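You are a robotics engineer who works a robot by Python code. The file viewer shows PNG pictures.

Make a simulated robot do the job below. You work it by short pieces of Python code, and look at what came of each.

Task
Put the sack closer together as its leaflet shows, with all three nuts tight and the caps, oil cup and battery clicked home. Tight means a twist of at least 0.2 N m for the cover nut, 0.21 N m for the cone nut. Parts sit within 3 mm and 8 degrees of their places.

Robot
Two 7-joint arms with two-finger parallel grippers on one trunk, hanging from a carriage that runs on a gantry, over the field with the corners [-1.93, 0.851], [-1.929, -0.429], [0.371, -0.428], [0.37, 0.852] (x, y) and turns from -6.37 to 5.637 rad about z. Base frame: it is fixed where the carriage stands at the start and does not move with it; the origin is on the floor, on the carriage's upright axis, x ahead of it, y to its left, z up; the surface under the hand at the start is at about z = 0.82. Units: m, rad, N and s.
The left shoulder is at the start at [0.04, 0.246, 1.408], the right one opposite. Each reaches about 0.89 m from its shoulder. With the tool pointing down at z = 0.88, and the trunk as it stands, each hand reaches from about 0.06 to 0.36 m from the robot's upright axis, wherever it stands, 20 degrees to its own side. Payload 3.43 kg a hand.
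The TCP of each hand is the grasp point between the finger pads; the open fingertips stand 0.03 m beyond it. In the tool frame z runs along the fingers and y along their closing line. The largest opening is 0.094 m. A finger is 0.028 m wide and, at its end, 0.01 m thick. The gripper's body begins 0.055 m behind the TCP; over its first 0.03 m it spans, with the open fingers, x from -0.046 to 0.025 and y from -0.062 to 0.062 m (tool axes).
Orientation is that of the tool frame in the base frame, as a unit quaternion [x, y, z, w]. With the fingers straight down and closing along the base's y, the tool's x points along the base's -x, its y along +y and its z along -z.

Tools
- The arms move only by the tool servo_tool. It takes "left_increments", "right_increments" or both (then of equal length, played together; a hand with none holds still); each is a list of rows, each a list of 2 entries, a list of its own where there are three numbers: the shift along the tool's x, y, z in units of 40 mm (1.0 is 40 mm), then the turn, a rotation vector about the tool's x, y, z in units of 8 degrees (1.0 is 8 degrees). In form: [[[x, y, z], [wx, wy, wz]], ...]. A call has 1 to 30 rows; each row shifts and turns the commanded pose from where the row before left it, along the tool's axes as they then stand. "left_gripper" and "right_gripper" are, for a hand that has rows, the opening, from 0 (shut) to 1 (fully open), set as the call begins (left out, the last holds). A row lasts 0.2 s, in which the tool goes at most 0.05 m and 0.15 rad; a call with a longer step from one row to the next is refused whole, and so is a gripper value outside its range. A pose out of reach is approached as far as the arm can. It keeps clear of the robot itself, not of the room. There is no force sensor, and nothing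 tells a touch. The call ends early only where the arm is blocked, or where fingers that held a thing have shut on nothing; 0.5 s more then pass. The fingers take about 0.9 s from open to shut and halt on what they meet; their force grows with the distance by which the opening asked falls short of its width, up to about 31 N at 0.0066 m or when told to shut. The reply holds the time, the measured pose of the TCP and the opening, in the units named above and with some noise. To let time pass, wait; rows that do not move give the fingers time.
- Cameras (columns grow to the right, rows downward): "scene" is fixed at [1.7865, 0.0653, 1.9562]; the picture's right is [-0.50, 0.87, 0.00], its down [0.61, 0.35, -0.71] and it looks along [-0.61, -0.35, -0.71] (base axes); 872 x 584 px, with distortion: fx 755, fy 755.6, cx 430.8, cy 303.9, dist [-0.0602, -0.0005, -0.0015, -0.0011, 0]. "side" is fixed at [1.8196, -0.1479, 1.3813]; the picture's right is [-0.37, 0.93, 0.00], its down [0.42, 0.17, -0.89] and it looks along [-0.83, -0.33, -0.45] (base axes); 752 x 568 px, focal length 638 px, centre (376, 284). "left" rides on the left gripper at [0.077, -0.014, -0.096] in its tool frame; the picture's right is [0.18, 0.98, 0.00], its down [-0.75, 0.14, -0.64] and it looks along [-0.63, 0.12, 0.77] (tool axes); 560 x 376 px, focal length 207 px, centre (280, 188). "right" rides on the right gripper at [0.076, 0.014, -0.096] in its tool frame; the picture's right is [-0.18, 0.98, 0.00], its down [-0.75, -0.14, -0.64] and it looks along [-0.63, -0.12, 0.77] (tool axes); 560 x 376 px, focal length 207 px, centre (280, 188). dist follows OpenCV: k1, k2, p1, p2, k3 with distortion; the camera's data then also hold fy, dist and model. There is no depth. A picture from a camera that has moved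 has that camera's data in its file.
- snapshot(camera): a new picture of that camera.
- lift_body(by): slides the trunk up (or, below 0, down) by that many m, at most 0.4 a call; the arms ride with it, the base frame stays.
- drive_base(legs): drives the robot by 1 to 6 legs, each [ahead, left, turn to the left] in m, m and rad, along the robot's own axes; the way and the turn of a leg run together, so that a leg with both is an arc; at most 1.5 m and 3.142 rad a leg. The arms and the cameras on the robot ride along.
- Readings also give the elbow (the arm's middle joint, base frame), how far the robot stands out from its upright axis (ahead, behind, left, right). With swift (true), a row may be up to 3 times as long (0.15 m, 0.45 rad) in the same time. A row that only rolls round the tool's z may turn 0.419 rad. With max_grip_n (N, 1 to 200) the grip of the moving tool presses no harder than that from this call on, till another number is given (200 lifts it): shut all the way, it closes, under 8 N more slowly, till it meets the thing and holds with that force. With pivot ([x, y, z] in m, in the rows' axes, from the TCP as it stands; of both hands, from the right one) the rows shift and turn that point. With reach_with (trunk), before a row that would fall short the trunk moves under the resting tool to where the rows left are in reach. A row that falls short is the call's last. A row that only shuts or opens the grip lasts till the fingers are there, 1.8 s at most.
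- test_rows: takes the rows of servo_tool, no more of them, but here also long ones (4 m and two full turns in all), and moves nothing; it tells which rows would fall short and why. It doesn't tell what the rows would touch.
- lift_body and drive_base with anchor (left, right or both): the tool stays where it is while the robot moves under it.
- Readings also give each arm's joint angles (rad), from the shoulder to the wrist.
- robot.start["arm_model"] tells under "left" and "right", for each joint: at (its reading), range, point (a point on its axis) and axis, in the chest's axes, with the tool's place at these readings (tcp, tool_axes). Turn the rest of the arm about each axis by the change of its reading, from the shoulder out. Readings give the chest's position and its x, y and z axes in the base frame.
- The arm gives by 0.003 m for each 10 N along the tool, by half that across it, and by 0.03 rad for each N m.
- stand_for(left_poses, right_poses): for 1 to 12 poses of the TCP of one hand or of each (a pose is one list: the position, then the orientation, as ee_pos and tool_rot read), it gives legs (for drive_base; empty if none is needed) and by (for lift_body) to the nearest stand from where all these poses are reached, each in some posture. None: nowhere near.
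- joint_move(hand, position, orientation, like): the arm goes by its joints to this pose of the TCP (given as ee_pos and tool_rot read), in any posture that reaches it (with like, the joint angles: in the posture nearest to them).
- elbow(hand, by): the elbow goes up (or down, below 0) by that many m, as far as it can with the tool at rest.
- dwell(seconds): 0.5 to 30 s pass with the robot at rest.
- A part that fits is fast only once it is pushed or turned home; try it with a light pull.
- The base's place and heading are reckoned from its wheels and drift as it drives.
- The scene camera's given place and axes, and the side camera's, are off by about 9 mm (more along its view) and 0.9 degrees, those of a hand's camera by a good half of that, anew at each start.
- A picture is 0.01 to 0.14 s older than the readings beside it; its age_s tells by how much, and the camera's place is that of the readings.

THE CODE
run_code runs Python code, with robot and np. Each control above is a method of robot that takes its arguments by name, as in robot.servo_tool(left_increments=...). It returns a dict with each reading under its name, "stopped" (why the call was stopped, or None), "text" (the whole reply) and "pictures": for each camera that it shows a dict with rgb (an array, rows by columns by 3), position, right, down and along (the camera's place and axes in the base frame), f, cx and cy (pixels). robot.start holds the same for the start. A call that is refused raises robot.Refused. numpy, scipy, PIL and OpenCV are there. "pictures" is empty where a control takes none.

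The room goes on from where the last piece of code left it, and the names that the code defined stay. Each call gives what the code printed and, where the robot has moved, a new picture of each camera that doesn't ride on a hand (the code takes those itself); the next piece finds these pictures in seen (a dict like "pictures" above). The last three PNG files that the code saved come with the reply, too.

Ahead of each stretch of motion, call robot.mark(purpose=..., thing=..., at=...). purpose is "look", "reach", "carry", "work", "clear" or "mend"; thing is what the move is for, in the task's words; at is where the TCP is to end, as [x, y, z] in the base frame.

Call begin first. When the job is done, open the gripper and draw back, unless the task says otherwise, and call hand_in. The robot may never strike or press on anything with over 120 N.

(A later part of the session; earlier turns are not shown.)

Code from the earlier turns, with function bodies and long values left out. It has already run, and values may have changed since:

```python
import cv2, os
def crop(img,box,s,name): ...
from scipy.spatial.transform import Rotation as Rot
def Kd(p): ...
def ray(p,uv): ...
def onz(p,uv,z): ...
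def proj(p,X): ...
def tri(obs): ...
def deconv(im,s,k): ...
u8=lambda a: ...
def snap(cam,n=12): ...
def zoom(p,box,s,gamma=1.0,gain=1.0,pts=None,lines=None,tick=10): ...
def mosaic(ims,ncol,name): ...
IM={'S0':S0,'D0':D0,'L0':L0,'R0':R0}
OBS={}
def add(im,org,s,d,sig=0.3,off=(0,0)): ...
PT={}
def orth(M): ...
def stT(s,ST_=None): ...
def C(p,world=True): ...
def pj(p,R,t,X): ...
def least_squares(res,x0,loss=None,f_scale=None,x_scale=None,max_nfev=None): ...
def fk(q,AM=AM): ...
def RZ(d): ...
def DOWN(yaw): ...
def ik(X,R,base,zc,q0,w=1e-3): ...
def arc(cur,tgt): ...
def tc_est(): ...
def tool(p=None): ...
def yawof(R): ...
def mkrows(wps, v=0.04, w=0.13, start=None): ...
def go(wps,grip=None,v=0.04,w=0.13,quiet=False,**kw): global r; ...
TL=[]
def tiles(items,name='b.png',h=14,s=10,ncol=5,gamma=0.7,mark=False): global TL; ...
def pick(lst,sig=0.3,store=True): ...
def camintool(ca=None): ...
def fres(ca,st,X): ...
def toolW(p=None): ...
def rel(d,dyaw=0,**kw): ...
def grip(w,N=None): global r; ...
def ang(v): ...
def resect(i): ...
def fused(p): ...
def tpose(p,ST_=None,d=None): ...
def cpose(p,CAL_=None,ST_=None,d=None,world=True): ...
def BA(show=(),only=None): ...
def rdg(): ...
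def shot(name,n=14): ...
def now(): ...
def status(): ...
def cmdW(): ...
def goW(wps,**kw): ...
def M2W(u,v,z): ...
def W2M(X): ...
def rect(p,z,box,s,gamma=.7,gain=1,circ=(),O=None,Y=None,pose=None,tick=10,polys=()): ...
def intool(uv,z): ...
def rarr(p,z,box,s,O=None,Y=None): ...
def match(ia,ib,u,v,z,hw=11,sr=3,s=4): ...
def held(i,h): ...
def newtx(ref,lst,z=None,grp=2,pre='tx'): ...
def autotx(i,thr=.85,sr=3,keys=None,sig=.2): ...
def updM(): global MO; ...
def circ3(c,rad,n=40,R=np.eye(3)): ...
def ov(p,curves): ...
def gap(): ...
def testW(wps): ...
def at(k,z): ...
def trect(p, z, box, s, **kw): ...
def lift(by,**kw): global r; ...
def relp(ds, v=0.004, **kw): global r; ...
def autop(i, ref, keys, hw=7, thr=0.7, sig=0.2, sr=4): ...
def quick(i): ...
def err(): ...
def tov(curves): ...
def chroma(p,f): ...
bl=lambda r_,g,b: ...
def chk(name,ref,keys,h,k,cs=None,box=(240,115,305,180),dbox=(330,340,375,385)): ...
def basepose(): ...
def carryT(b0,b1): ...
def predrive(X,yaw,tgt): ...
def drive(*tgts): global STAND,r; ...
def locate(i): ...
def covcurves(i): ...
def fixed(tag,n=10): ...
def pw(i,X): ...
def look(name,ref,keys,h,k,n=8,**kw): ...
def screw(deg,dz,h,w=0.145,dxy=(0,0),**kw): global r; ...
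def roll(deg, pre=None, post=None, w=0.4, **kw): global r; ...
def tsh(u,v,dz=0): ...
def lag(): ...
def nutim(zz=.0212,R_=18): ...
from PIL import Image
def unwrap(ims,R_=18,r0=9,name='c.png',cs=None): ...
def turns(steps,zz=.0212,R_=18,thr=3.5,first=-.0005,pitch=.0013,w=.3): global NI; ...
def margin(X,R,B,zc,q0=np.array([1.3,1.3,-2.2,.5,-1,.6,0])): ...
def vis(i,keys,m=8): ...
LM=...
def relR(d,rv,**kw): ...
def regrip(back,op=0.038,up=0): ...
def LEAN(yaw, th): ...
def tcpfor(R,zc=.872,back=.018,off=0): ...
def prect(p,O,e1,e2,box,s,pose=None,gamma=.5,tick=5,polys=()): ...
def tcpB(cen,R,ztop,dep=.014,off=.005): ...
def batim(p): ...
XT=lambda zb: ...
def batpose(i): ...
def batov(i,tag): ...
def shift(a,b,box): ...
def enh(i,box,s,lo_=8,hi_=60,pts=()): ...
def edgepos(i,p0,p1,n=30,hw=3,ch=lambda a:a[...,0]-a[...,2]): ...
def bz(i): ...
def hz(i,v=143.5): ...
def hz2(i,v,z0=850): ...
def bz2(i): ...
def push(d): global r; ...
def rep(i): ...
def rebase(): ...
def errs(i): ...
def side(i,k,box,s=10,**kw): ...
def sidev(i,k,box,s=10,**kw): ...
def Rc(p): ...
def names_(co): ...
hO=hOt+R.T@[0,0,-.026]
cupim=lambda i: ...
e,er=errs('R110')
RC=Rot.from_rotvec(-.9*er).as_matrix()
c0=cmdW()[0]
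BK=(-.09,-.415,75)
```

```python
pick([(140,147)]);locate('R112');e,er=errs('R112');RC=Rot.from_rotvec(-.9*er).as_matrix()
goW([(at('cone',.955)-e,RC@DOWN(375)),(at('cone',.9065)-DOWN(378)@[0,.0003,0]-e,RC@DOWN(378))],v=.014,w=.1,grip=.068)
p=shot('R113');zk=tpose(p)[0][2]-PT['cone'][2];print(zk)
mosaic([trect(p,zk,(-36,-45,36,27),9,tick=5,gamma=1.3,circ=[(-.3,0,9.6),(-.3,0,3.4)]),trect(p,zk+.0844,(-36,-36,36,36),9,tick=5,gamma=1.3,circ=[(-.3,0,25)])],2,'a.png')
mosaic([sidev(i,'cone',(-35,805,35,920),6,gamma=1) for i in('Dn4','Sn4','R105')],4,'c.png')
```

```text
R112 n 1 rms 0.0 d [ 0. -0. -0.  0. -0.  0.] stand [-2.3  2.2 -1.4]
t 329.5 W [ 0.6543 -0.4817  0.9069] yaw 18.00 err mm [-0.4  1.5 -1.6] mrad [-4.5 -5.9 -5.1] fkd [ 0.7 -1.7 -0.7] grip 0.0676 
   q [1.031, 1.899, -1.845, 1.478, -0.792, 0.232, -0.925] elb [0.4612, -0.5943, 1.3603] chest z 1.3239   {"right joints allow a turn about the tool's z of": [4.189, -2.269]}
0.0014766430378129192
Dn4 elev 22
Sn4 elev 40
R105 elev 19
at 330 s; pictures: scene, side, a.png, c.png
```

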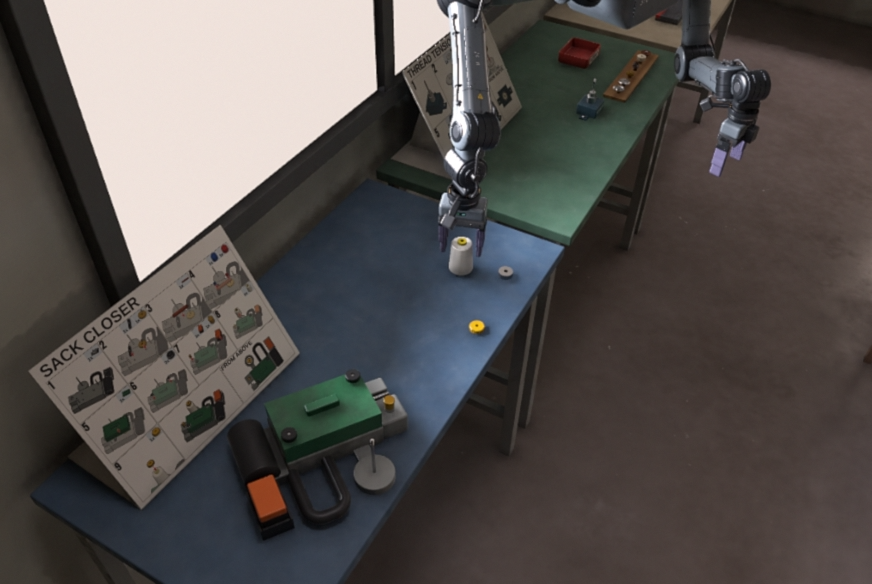

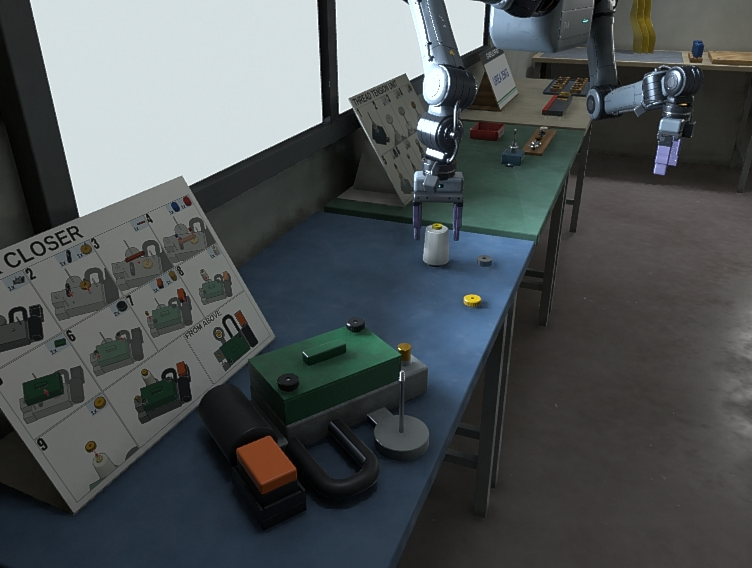

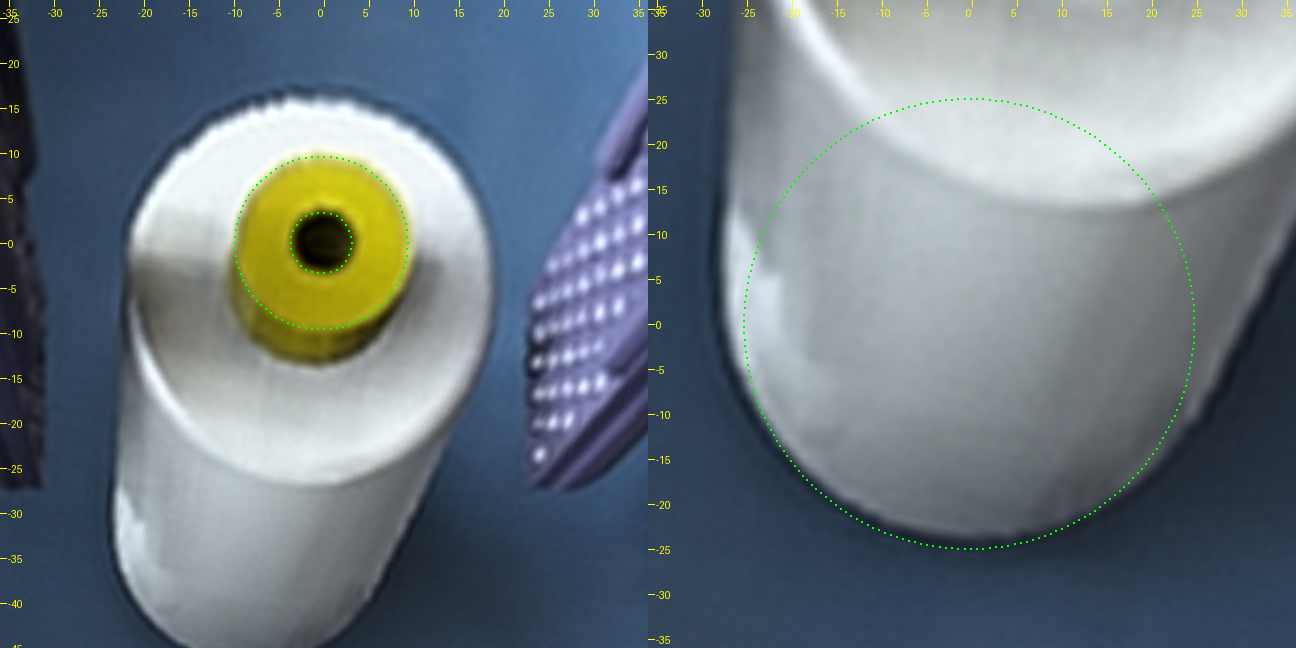

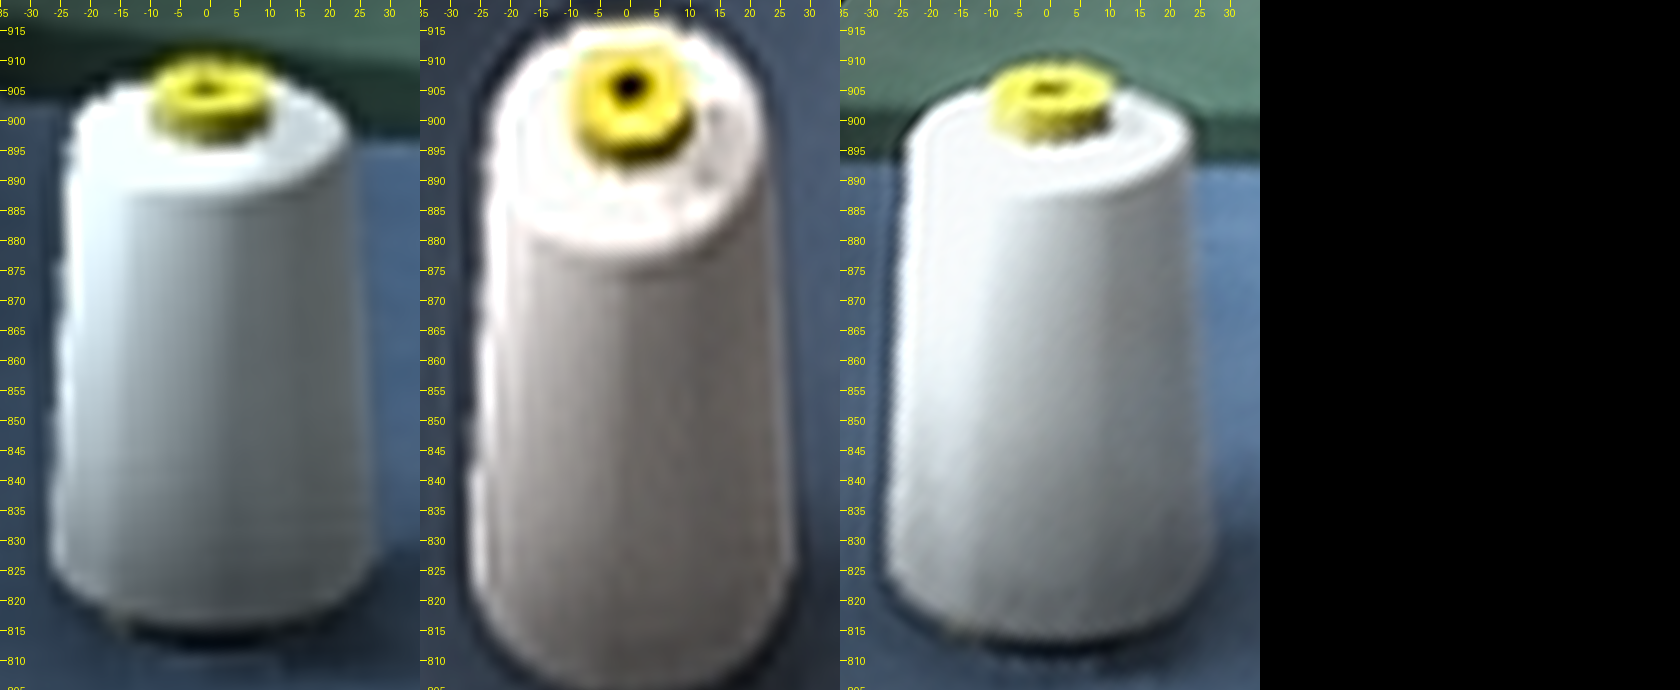

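```python
grip(0)
p=shot('R114')
def conefit(i):
    # centre of the top hole and of the lower rim, in tool mm (u,v), by edge fits in rectified views
    p=IM[i];out=[]
    for z,r0,angs,hw in((zk,3.4,np.linspace(0,360,36,endpoint=False),1.6),(zk+.079,26.3,np.linspace(195,315,31),3)):
        a=np.array(trect(p,z,(-36,-36,36,36),10,tick=1000,gamma=1)).astype('f4')[...,0];c=np.zeros(2)
        for it in range(3):
            s_=np.linspace(-hw,hw,61);n_=np.c_[np.cos(np.radians(angs)),np.sin(np.radians(angs))];P_=c+n_[:,None]*(r0+s_)[None,:,None]
            v=cv2.remap(a,((P_[...,0]+36)*10-.5).astype('f4'),((36-P_[...,1])*10-.5).astype('f4'),cv2.INTER_LINEAR);g=np.gradient(v,axis=1)*(1 if r0<5 else -1);g=np.clip(g,0,None)**3;dr=(g*s_).sum(1)/g.sum(1)
            if r0<5: sol=np.linalg.lstsq(np.c_[n_,np.ones(len(n_))],dr,rcond=None)[0];c=c+sol[:2];r0+=sol[2]
            else: c=c+np.linalg.lstsq(n_,dr,rcond=None)[0]
        out.append(np.r_[c,r0,dr.std()])
    print(i,'top',out[0].round(2),'rim',out[1].round(2));return out
k0=conefit('R113');k1=conefit('R114')
coneim=lambda i:trect(IM[i],zk,(-36,-52,36,20),7,tick=5,gamma=1.1,circ=[(0,0.3,9.6),(0,.3,3.4)])
mosaic([coneim('R113'),coneim('R114')],2,'a.png')
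```

```text
t 330.7 W [ 0.6542 -0.4817  0.9069] yaw 18.00 err mm [-0.5  1.5 -1.6] mrad [-5.  -6.1 -5.2] fkd [ 0.8 -1.8 -0.7] grip 0.0451 
   q [1.031, 1.899, -1.845, 1.478, -0.792, 0.232, -0.925] elb [0.4613, -0.5954, 1.359] chest z 1.3239   {"right joints allow a turn about the tool's z of": [4.189, -2.269]}
R113 top [0.05 0.16 3.38 0.06] rim [-0.2   0.96 26.3   0.21]
R114 top [-0.43  0.11  3.4   0.09] rim [-0.49  1.02 26.3   0.21]
at 331 s; pictures: scene, side, a.png
```

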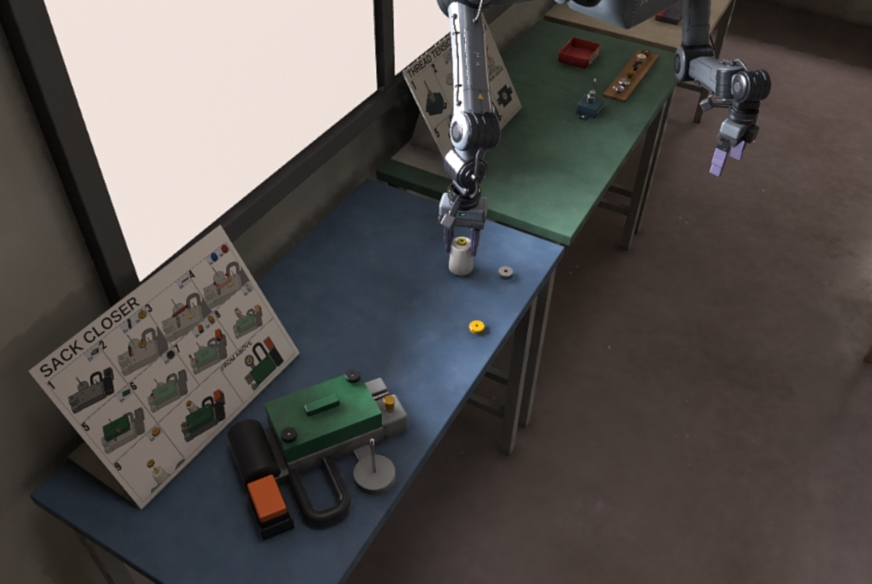

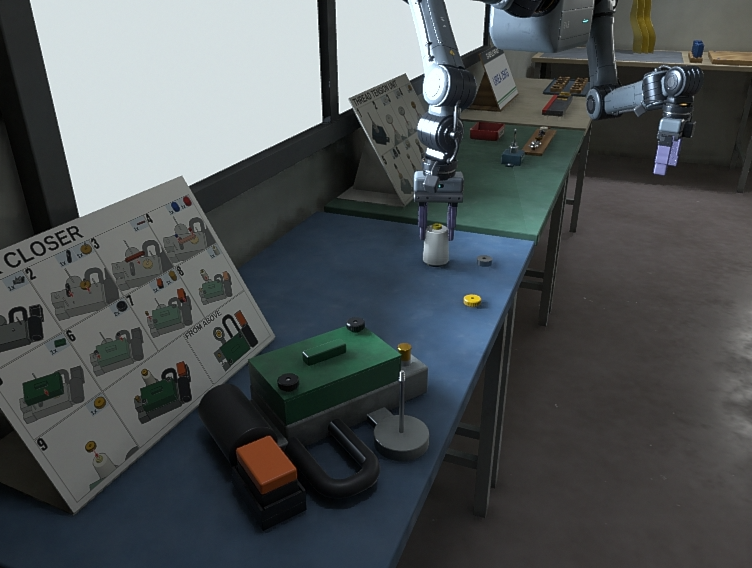

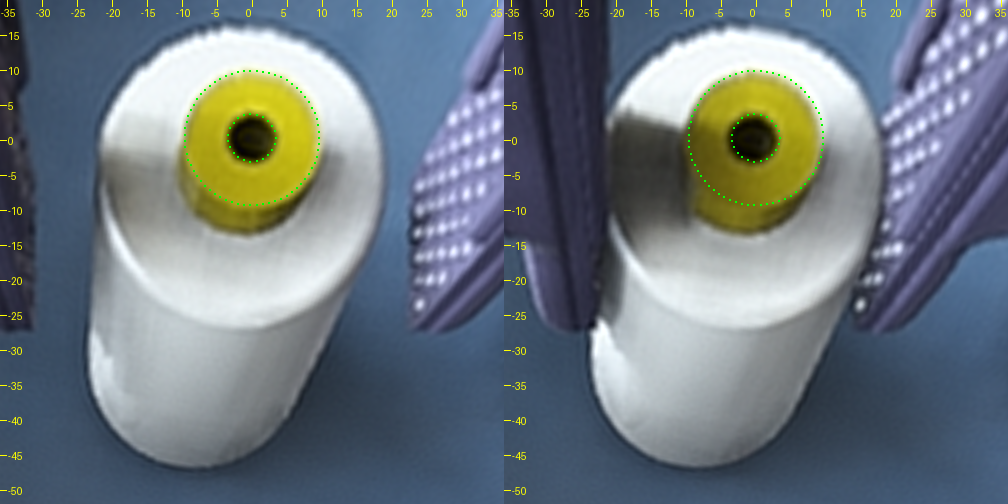

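```python
t,R=tpose(IM['R113']);KV=R.T@[0,0,-1.];print(KV)
robot.mark(purpose='carry',thing='thread cone',at=[1.207,-.359,.925])
B5=(.366,-.35,75)
Xp,Rp=predrive(at('spin',1.046)-RZ(40)@[.03,0,0],400,B5);c0,Rq_=cmdW();print(Xp)
goW([(c0+[0,0,.05],Rq_),(Xp,RC@Rp)],v=.035)
drive(B5)
p=shot('R115');k2=conefit('R115')
zoom(p,(0,0,560,300),2.5,.6,tick=50).save('a.png')
tiles(vis('R115',[k for k in LM[:18] if k not in('cone','oil','oilsock')]),mark=True)
```

```text
[-0.0021  0.0023  1.    ]
[ 0.7327 -0.4424  1.046 ]
t 332.5 W [ 0.7311 -0.4398  1.0442] yaw 40.21 err mm [-1.6  2.5 -1.8] mrad [-13.   -2.8  -5.2] fkd [ 0.9 -2.1 -0.7] grip 0.0451 
   q [0.782, 1.836, -1.196, 1.161, -1.283, 0.323, -1.55] elb [0.4763, -0.5595, 1.3761] chest z 1.3238   {"right joints allow a turn about the tool's z of": [4.538, -2.967]}
base [ 0.3611 -0.3483] 74.94 left [0.5079, 0.0164, 0.9306]
t 335.5 W [ 1.1778 -0.3769  1.0448] yaw 39.85 err mm [-1.3  1.6 -1.2] mrad [-12.6  -4.5  -6.7] fkd [0.9 0.6 0.9] grip 0.0451 
   q [0.784, 1.836, -1.197, 1.162, -1.281, 0.323, -1.55] elb [0.9225, -0.4954, 1.3793] chest z 1.3252   {}
R115 top [-0.45  0.14  3.33  0.08] rim [-0.5   0.91 26.3   0.26]
at 336 s; pictures: scene, side, a.png, b.png
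```

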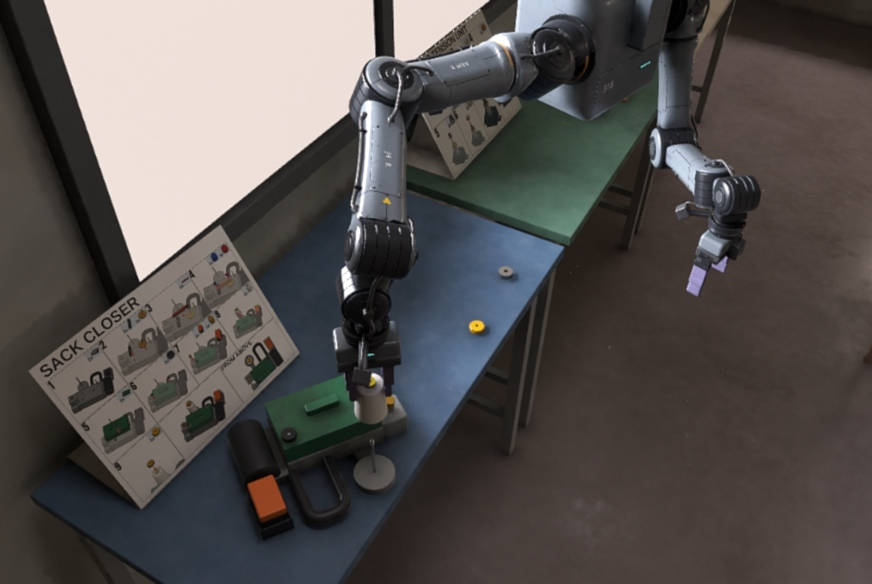

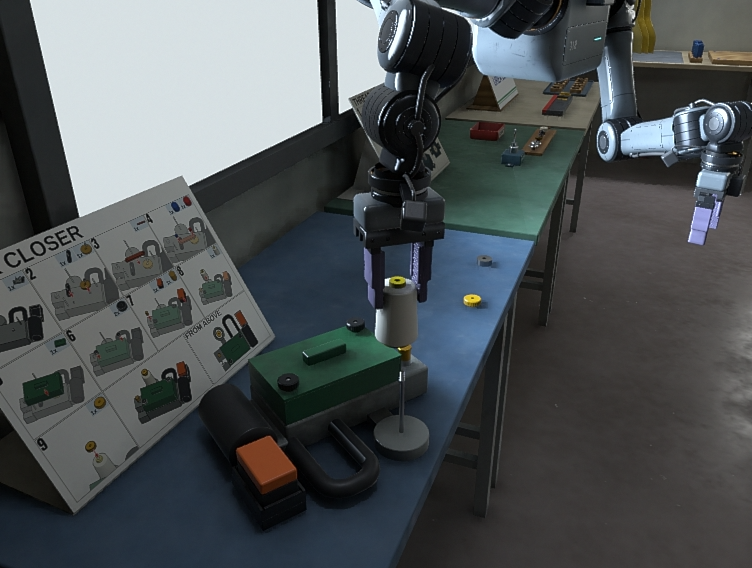

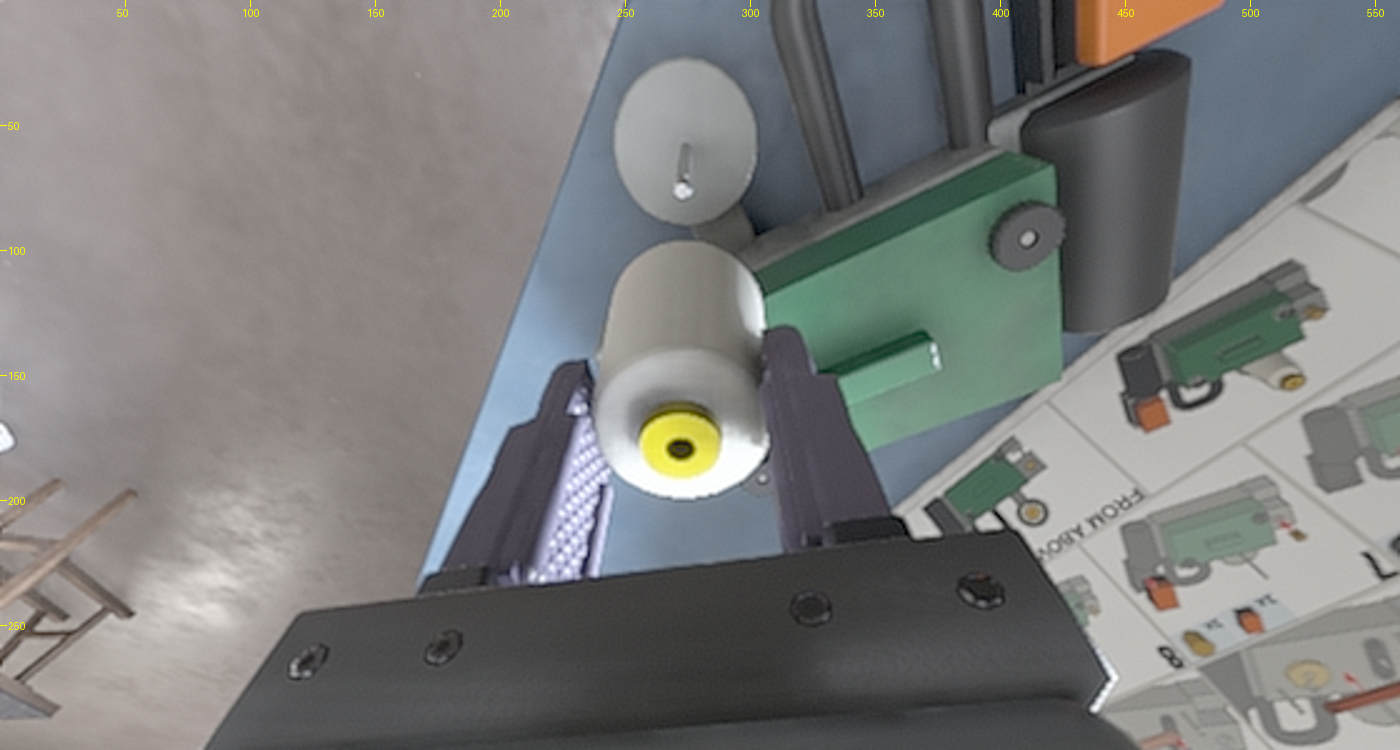

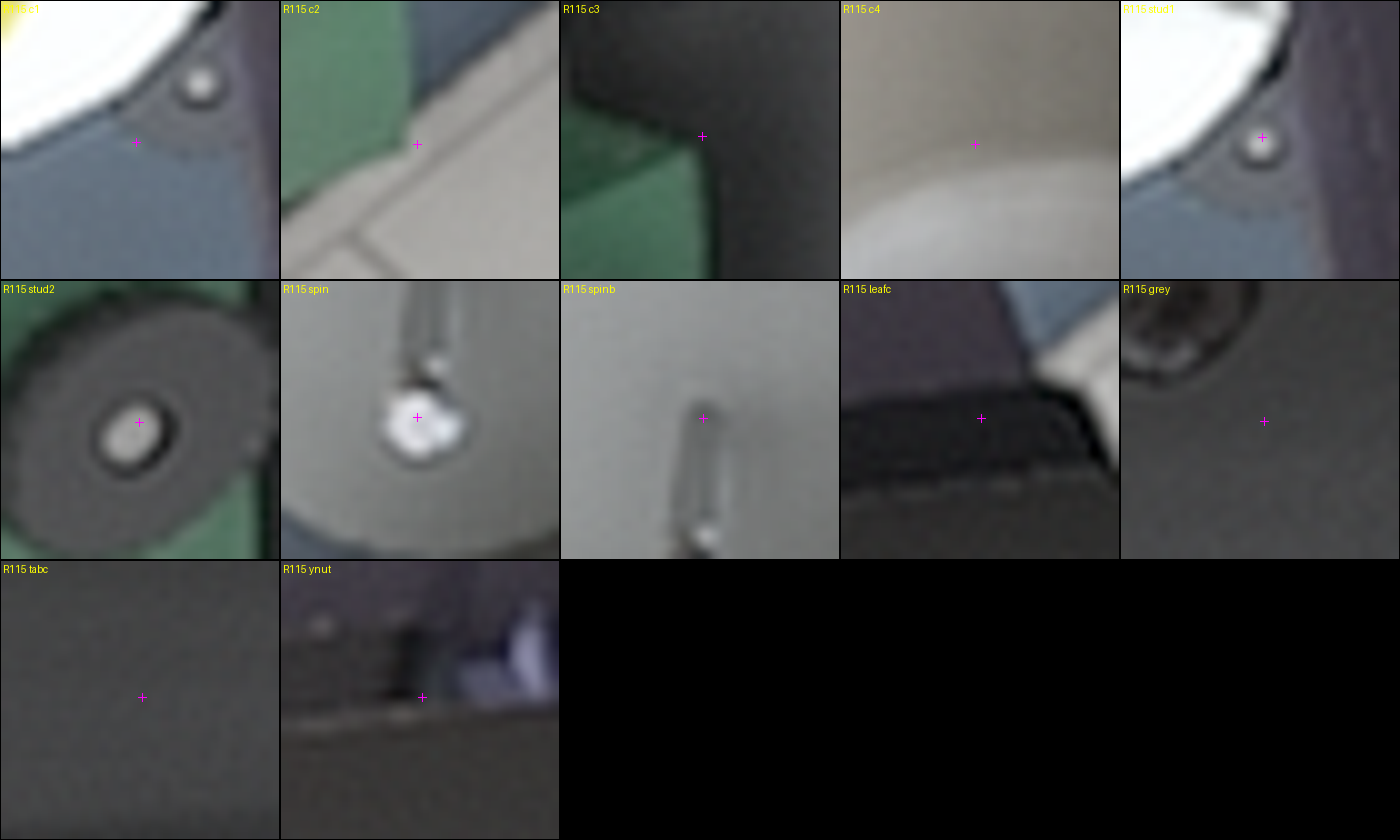

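```python
status()
```

```text
t 335.5 W [ 1.1778 -0.3769  1.0448] yaw 39.85 err mm [-1.3  1.6 -1.2] mrad [-12.6  -4.5  -6.7] fkd [0.9 0.6 0.9] grip 0.0451 
   q [0.784, 1.836, -1.197, 1.162, -1.281, 0.323, -1.55] elb [0.9225, -0.4954, 1.3793] chest z 1.3252   {}
at 336 s; pictures: none, as the robot has not moved
```

```python
print(TL['items'])
print(pick([(408,150,.5),(699,146),(1260,146),(131,434),(415,426,.4),(702,423,.7)])); locate('R115')
tiles(vis('R115',LM),mark=True)
p=IM['R115'];Image.fromarray(p['rgb'].astype(np.uint8)).resize((1680,1128),Image.LANCZOS).save('c.png')
```

```text
[('R115', 'c1', np.int64(285), np.int64(183)), ('R115', 'c2', np.int64(412), np.int64(137)), ('R115', 'c3', np.int64(408), np.int64(51)), ('R115', 'c4', np.int64(251), np.int64(124)), ('R115', 'stud1', np.int64(291), np.int64(177)), ('R115', 'stud2', np.int64(398), np.int64(80)), ('R115', 'spin', np.int64(259), np.int64(62)), ('R115', 'spinb', np.int64(260), np.int64(45)), ('R115', 'leafc', np.int64(337), np.int64(196)), ('R115', 'grey', np.int64(171), np.int64(256)), ('R115', 'tabc', np.int64(136), np.int64(269)), ('R115', 'ynut', np.int64(181), np.int64(220))]
{('R115', 'c2'): array([424.8, 152. ]), ('R115', 'c3'): array([421.9,  65.6]), ('R115', 'stud1'): array([305. , 191.6]), ('R115', 'stud2'): array([411.1,  95.4]), ('R115', 'spin'): array([272.5,  76.6]), ('R115', 'spinb'): array([274.2,  59.3])}
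R115 n 6 rms 0.21 d [ 0.  -0.  -0.2 -0.  -0.1  0.2] stand [-1.4  0.9 -0.5]
at 336 s; pictures: b.png, c.png
```

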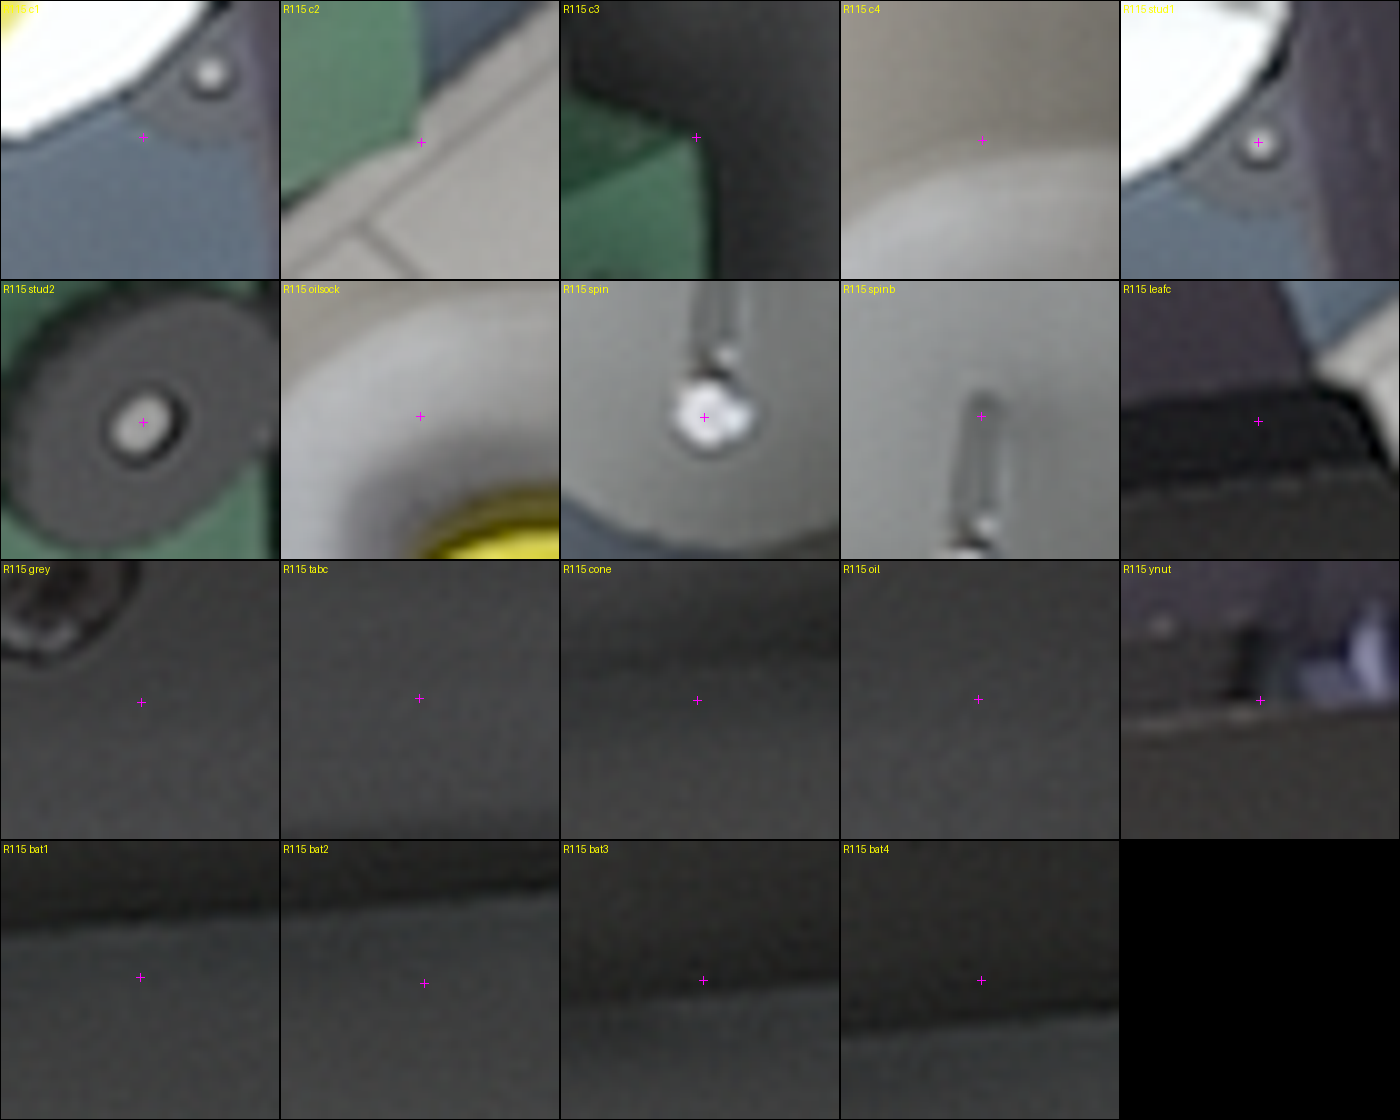

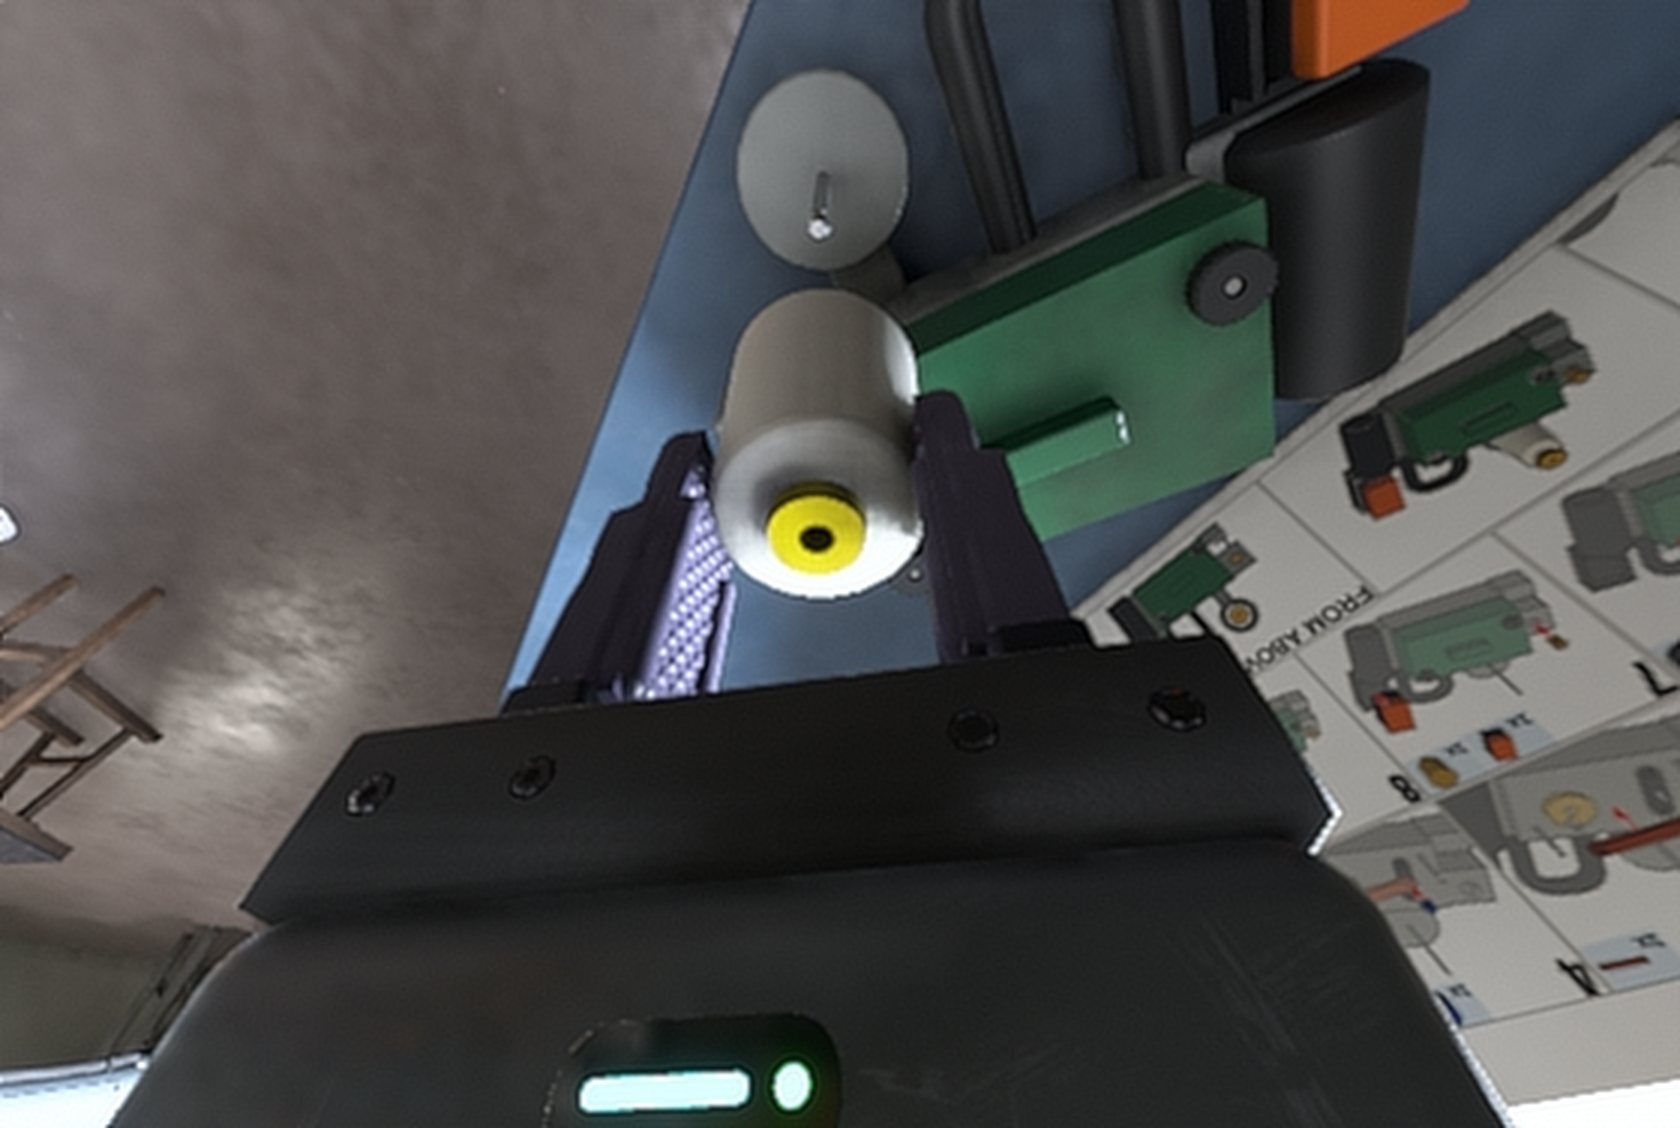

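```python
hK=np.array([-0.0003,0.0004,0.0859])
e,er=errs('R115');print(e*1e3,er*1e3,PT['spin'],PT['spinb'])
RC=Rot.from_rotvec(-.9*er).as_matrix()
Rk=DOWN(400)
tgtK=PT['spin']+np.array([0,0,.0035])-Rk@hK
robot.mark(purpose='carry',thing='thread cone',at=[1.207,-0.359,0.925])
goW([(tgtK-e+np.array([0,0,.004]),RC@Rk),(tgtK-e,RC@Rk)],v=.015)
look('R116','R115',['c2','c3','stud2'],hK,'spin');conefit('R116')
print([a*1e3 for a in errs('R116')], tpose(IM['R116'])[1][:,2]*1e3)
tiles(vis('R116',['c1','c2','c3','c4','stud1','stud2','leafc']),mark=True)
p=IM['R116'];Image.fromarray(p['rgb'].astype(np.uint8)).resize((1680,1128),Image.LANCZOS).save('c.png')
```

```text
[-1.3106  1.5445 -1.4291] [-12.6073  -4.6295  -6.4951] [ 1.2068 -0.3594  0.9326] [ 1.2068 -0.3594  0.839 ]
t 336.6 W [ 1.2063 -0.3608  1.0216] yaw 39.85 err mm [-1.7 -0.3 -1.8] mrad [-18.4  -2.8  -8.5] fkd [ 0.9  0.7 -0.5] grip 0.0451 
   q [0.618, 1.667, -0.976, 0.881, -1.346, 0.281, -1.686] elb [0.9372, -0.4526, 1.3413] chest z 1.3234   {"right joints allow a turn about the tool's z of": [4.712, -2.967]}
R116 [('c2', [0.61, -2.06], 0.66), ('c3', [1.31, -1.17], 0.94), ('stud2', [1.24, -2.13], 0.98)]
R116 n 2 rms 0.34 d [-0.2  0.8 -0.8  1.3  0.6  0.5]
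target-held [ 0.74  1.54 -2.32]
R116 top [-0.45  0.14  3.32  0.07] rim [-0.1   0.71 26.3   0.6 ]
[array([-1.8807,  0.4913, -2.611 ]), array([-17.0658,  -2.2159,  -7.9254])] [  -1.9614   -5.7071 -999.9818]
at 337 s; pictures: scene, side, b.png, c.png
```

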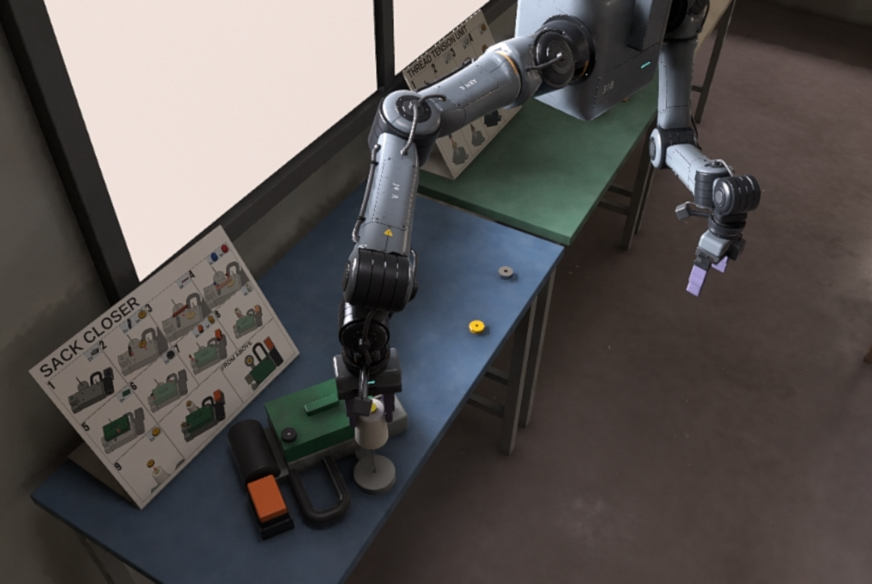

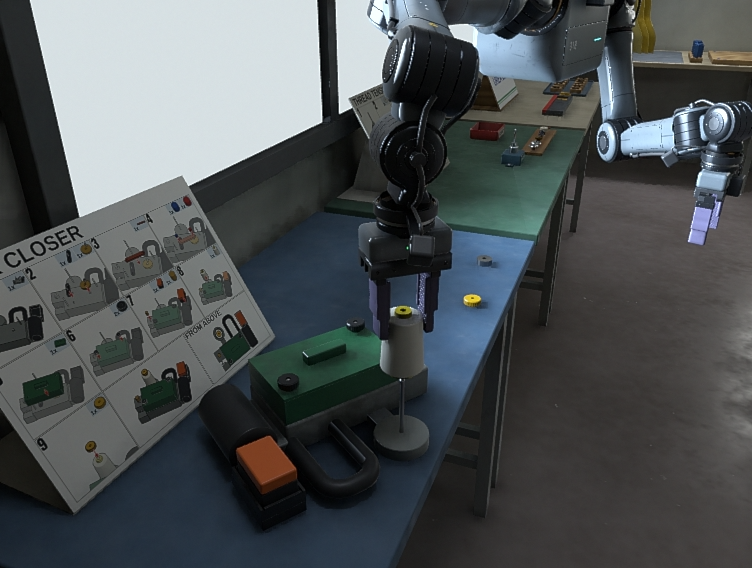

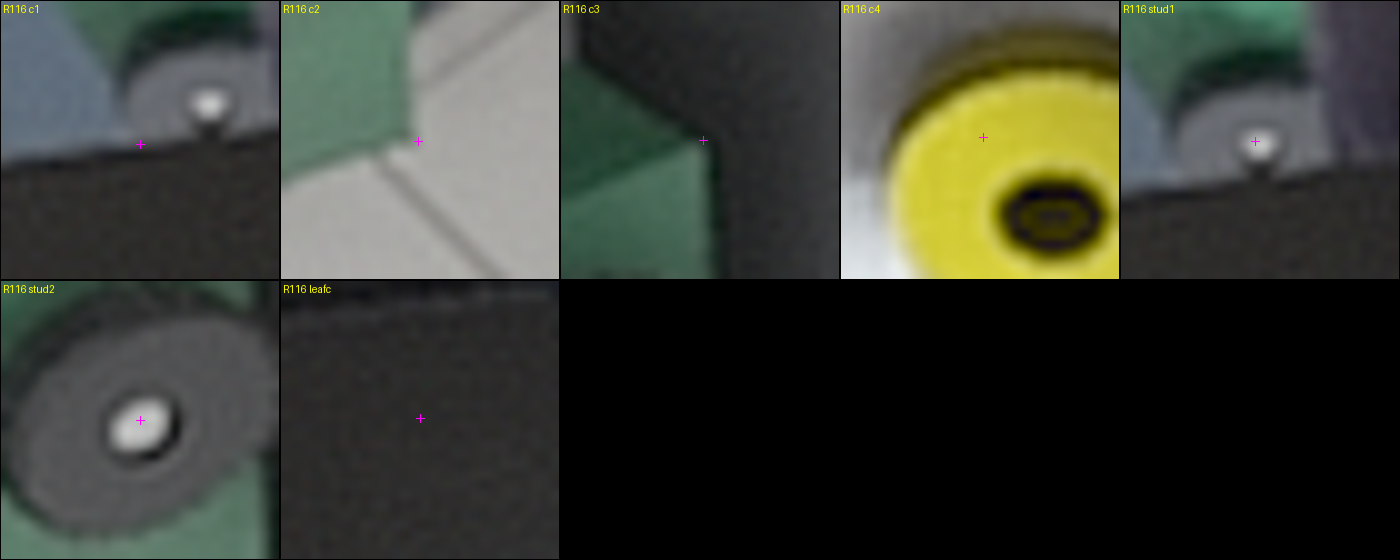

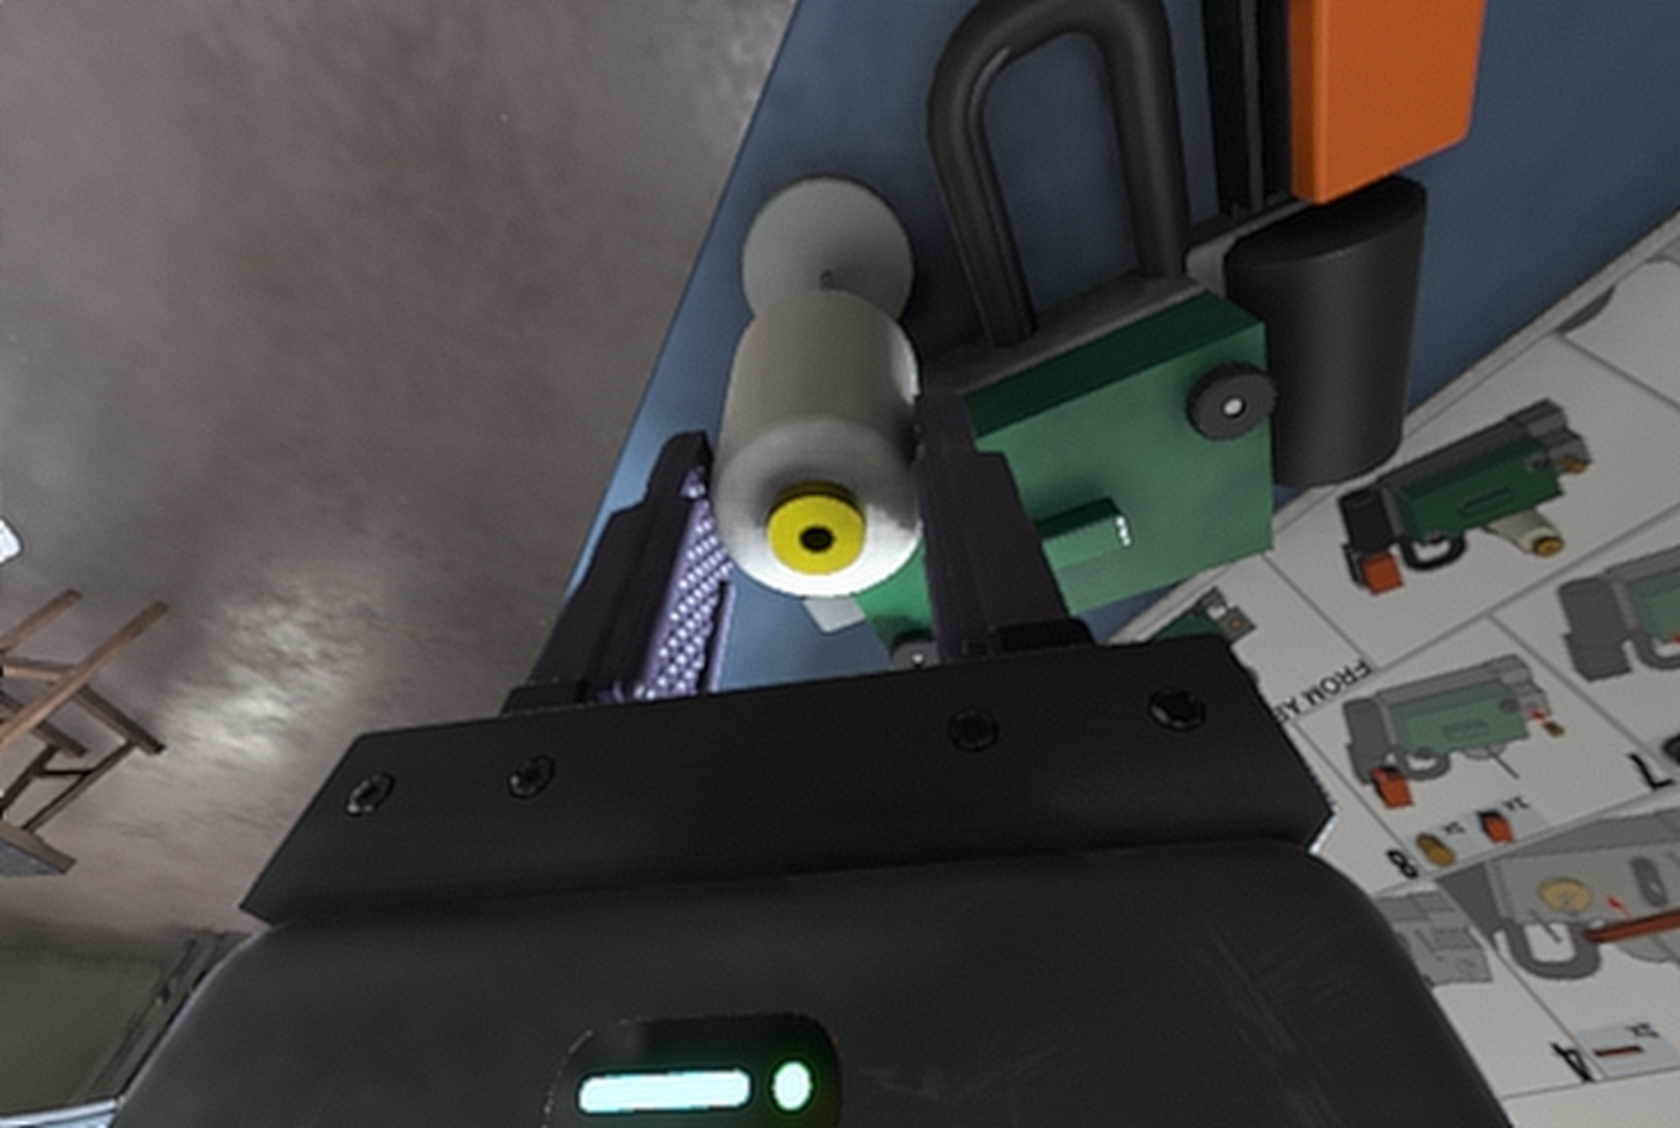

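```python
pick([(412,146,.5),(1261,144,.3)])
autop('R116','R115',['spinb'],hw=7,thr=.5)
quick('R116');print('target-held',((PT['spin']-held('R116',hK))*1e3).round(2))
fixed('k1')
a1=zoom(IM['Dk1'],(370,330,434,410),10,0.7,tick=10)
a2=zoom(IM['Sk1'],(340,405,404,485),10,0.7,tick=10)
mosaic([a1,a2],2,'b.png')
```

```text
R116 [('spinb', [0.33, -0.55], 0.69)]
R116 n 5 rms 0.4 d [-0.1  1.  -0.8  1.3  0.1  0.1]
target-held [ 0.64  1.31 -2.39]
at 337 s; pictures: b.png
```

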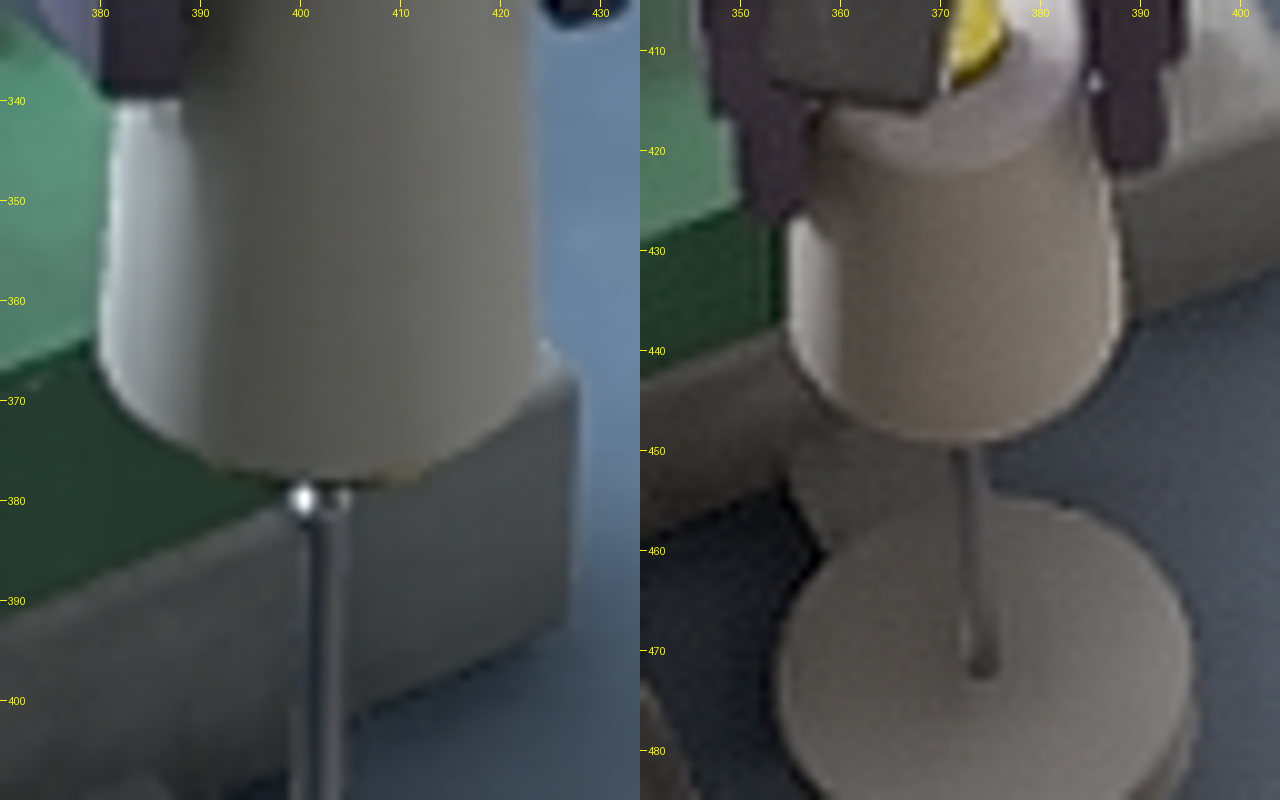

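```python
relR((.00045,.0006,-.0008),(.007,-.002,0),v=.004)
look('R117','R116',['c2','c3','stud2','stud1','spinb'],hK,'spin');conefit('R117')
print([a*1e3 for a in errs('R117')], tpose(IM['R117'])[1][:,2]*1e3)
fixed('k2')
a1=zoom(IM['Dk2'],(370,330,434,410),10,0.7,tick=10)
a2=zoom(IM['Sk2'],(340,405,404,485),10,0.7,tick=10)
mosaic([a1,a2],2,'b.png')
```

```text
t 337.2 W [ 1.2065 -0.359   1.021 ] yaw 39.89 err mm [-2.   0.9 -1.6] mrad [-15.2  -4.4  -7.8] fkd [ 1.1 -0.8  0.3] grip 0.0451 
   q [0.621, 1.679, -0.998, 0.901, -1.321, 0.302, -1.67] elb [0.9416, -0.4539, 1.343] chest z 1.3234   {"right joints allow a turn about the tool's z of": [4.712, -2.967]}
R117 [('c2', [0.63, -1.47], 0.98), ('c3', [0.88, -1.02], 0.99), ('stud2', [0.69, -0.85], 0.99), ('stud1', [-0.25, -1.13], 0.44), ('spinb', [1.1, 0.57], 0.81)]
R117 n 4 rms 0.55 d [-0.3  0.4 -0.5  0.8  0.8  2.1]
target-held [ 0.38 -0.67 -1.99]
R117 top [-0.45  0.15  3.33  0.08] rim [-0.34  0.97 26.3   0.45]
[array([-2.2643,  1.2754, -2.1377]), array([-14.4162,  -3.6087,  -5.716 ])] [   1.4722    3.9201 -999.9912]
at 337 s; pictures: scene, side, b.png
```

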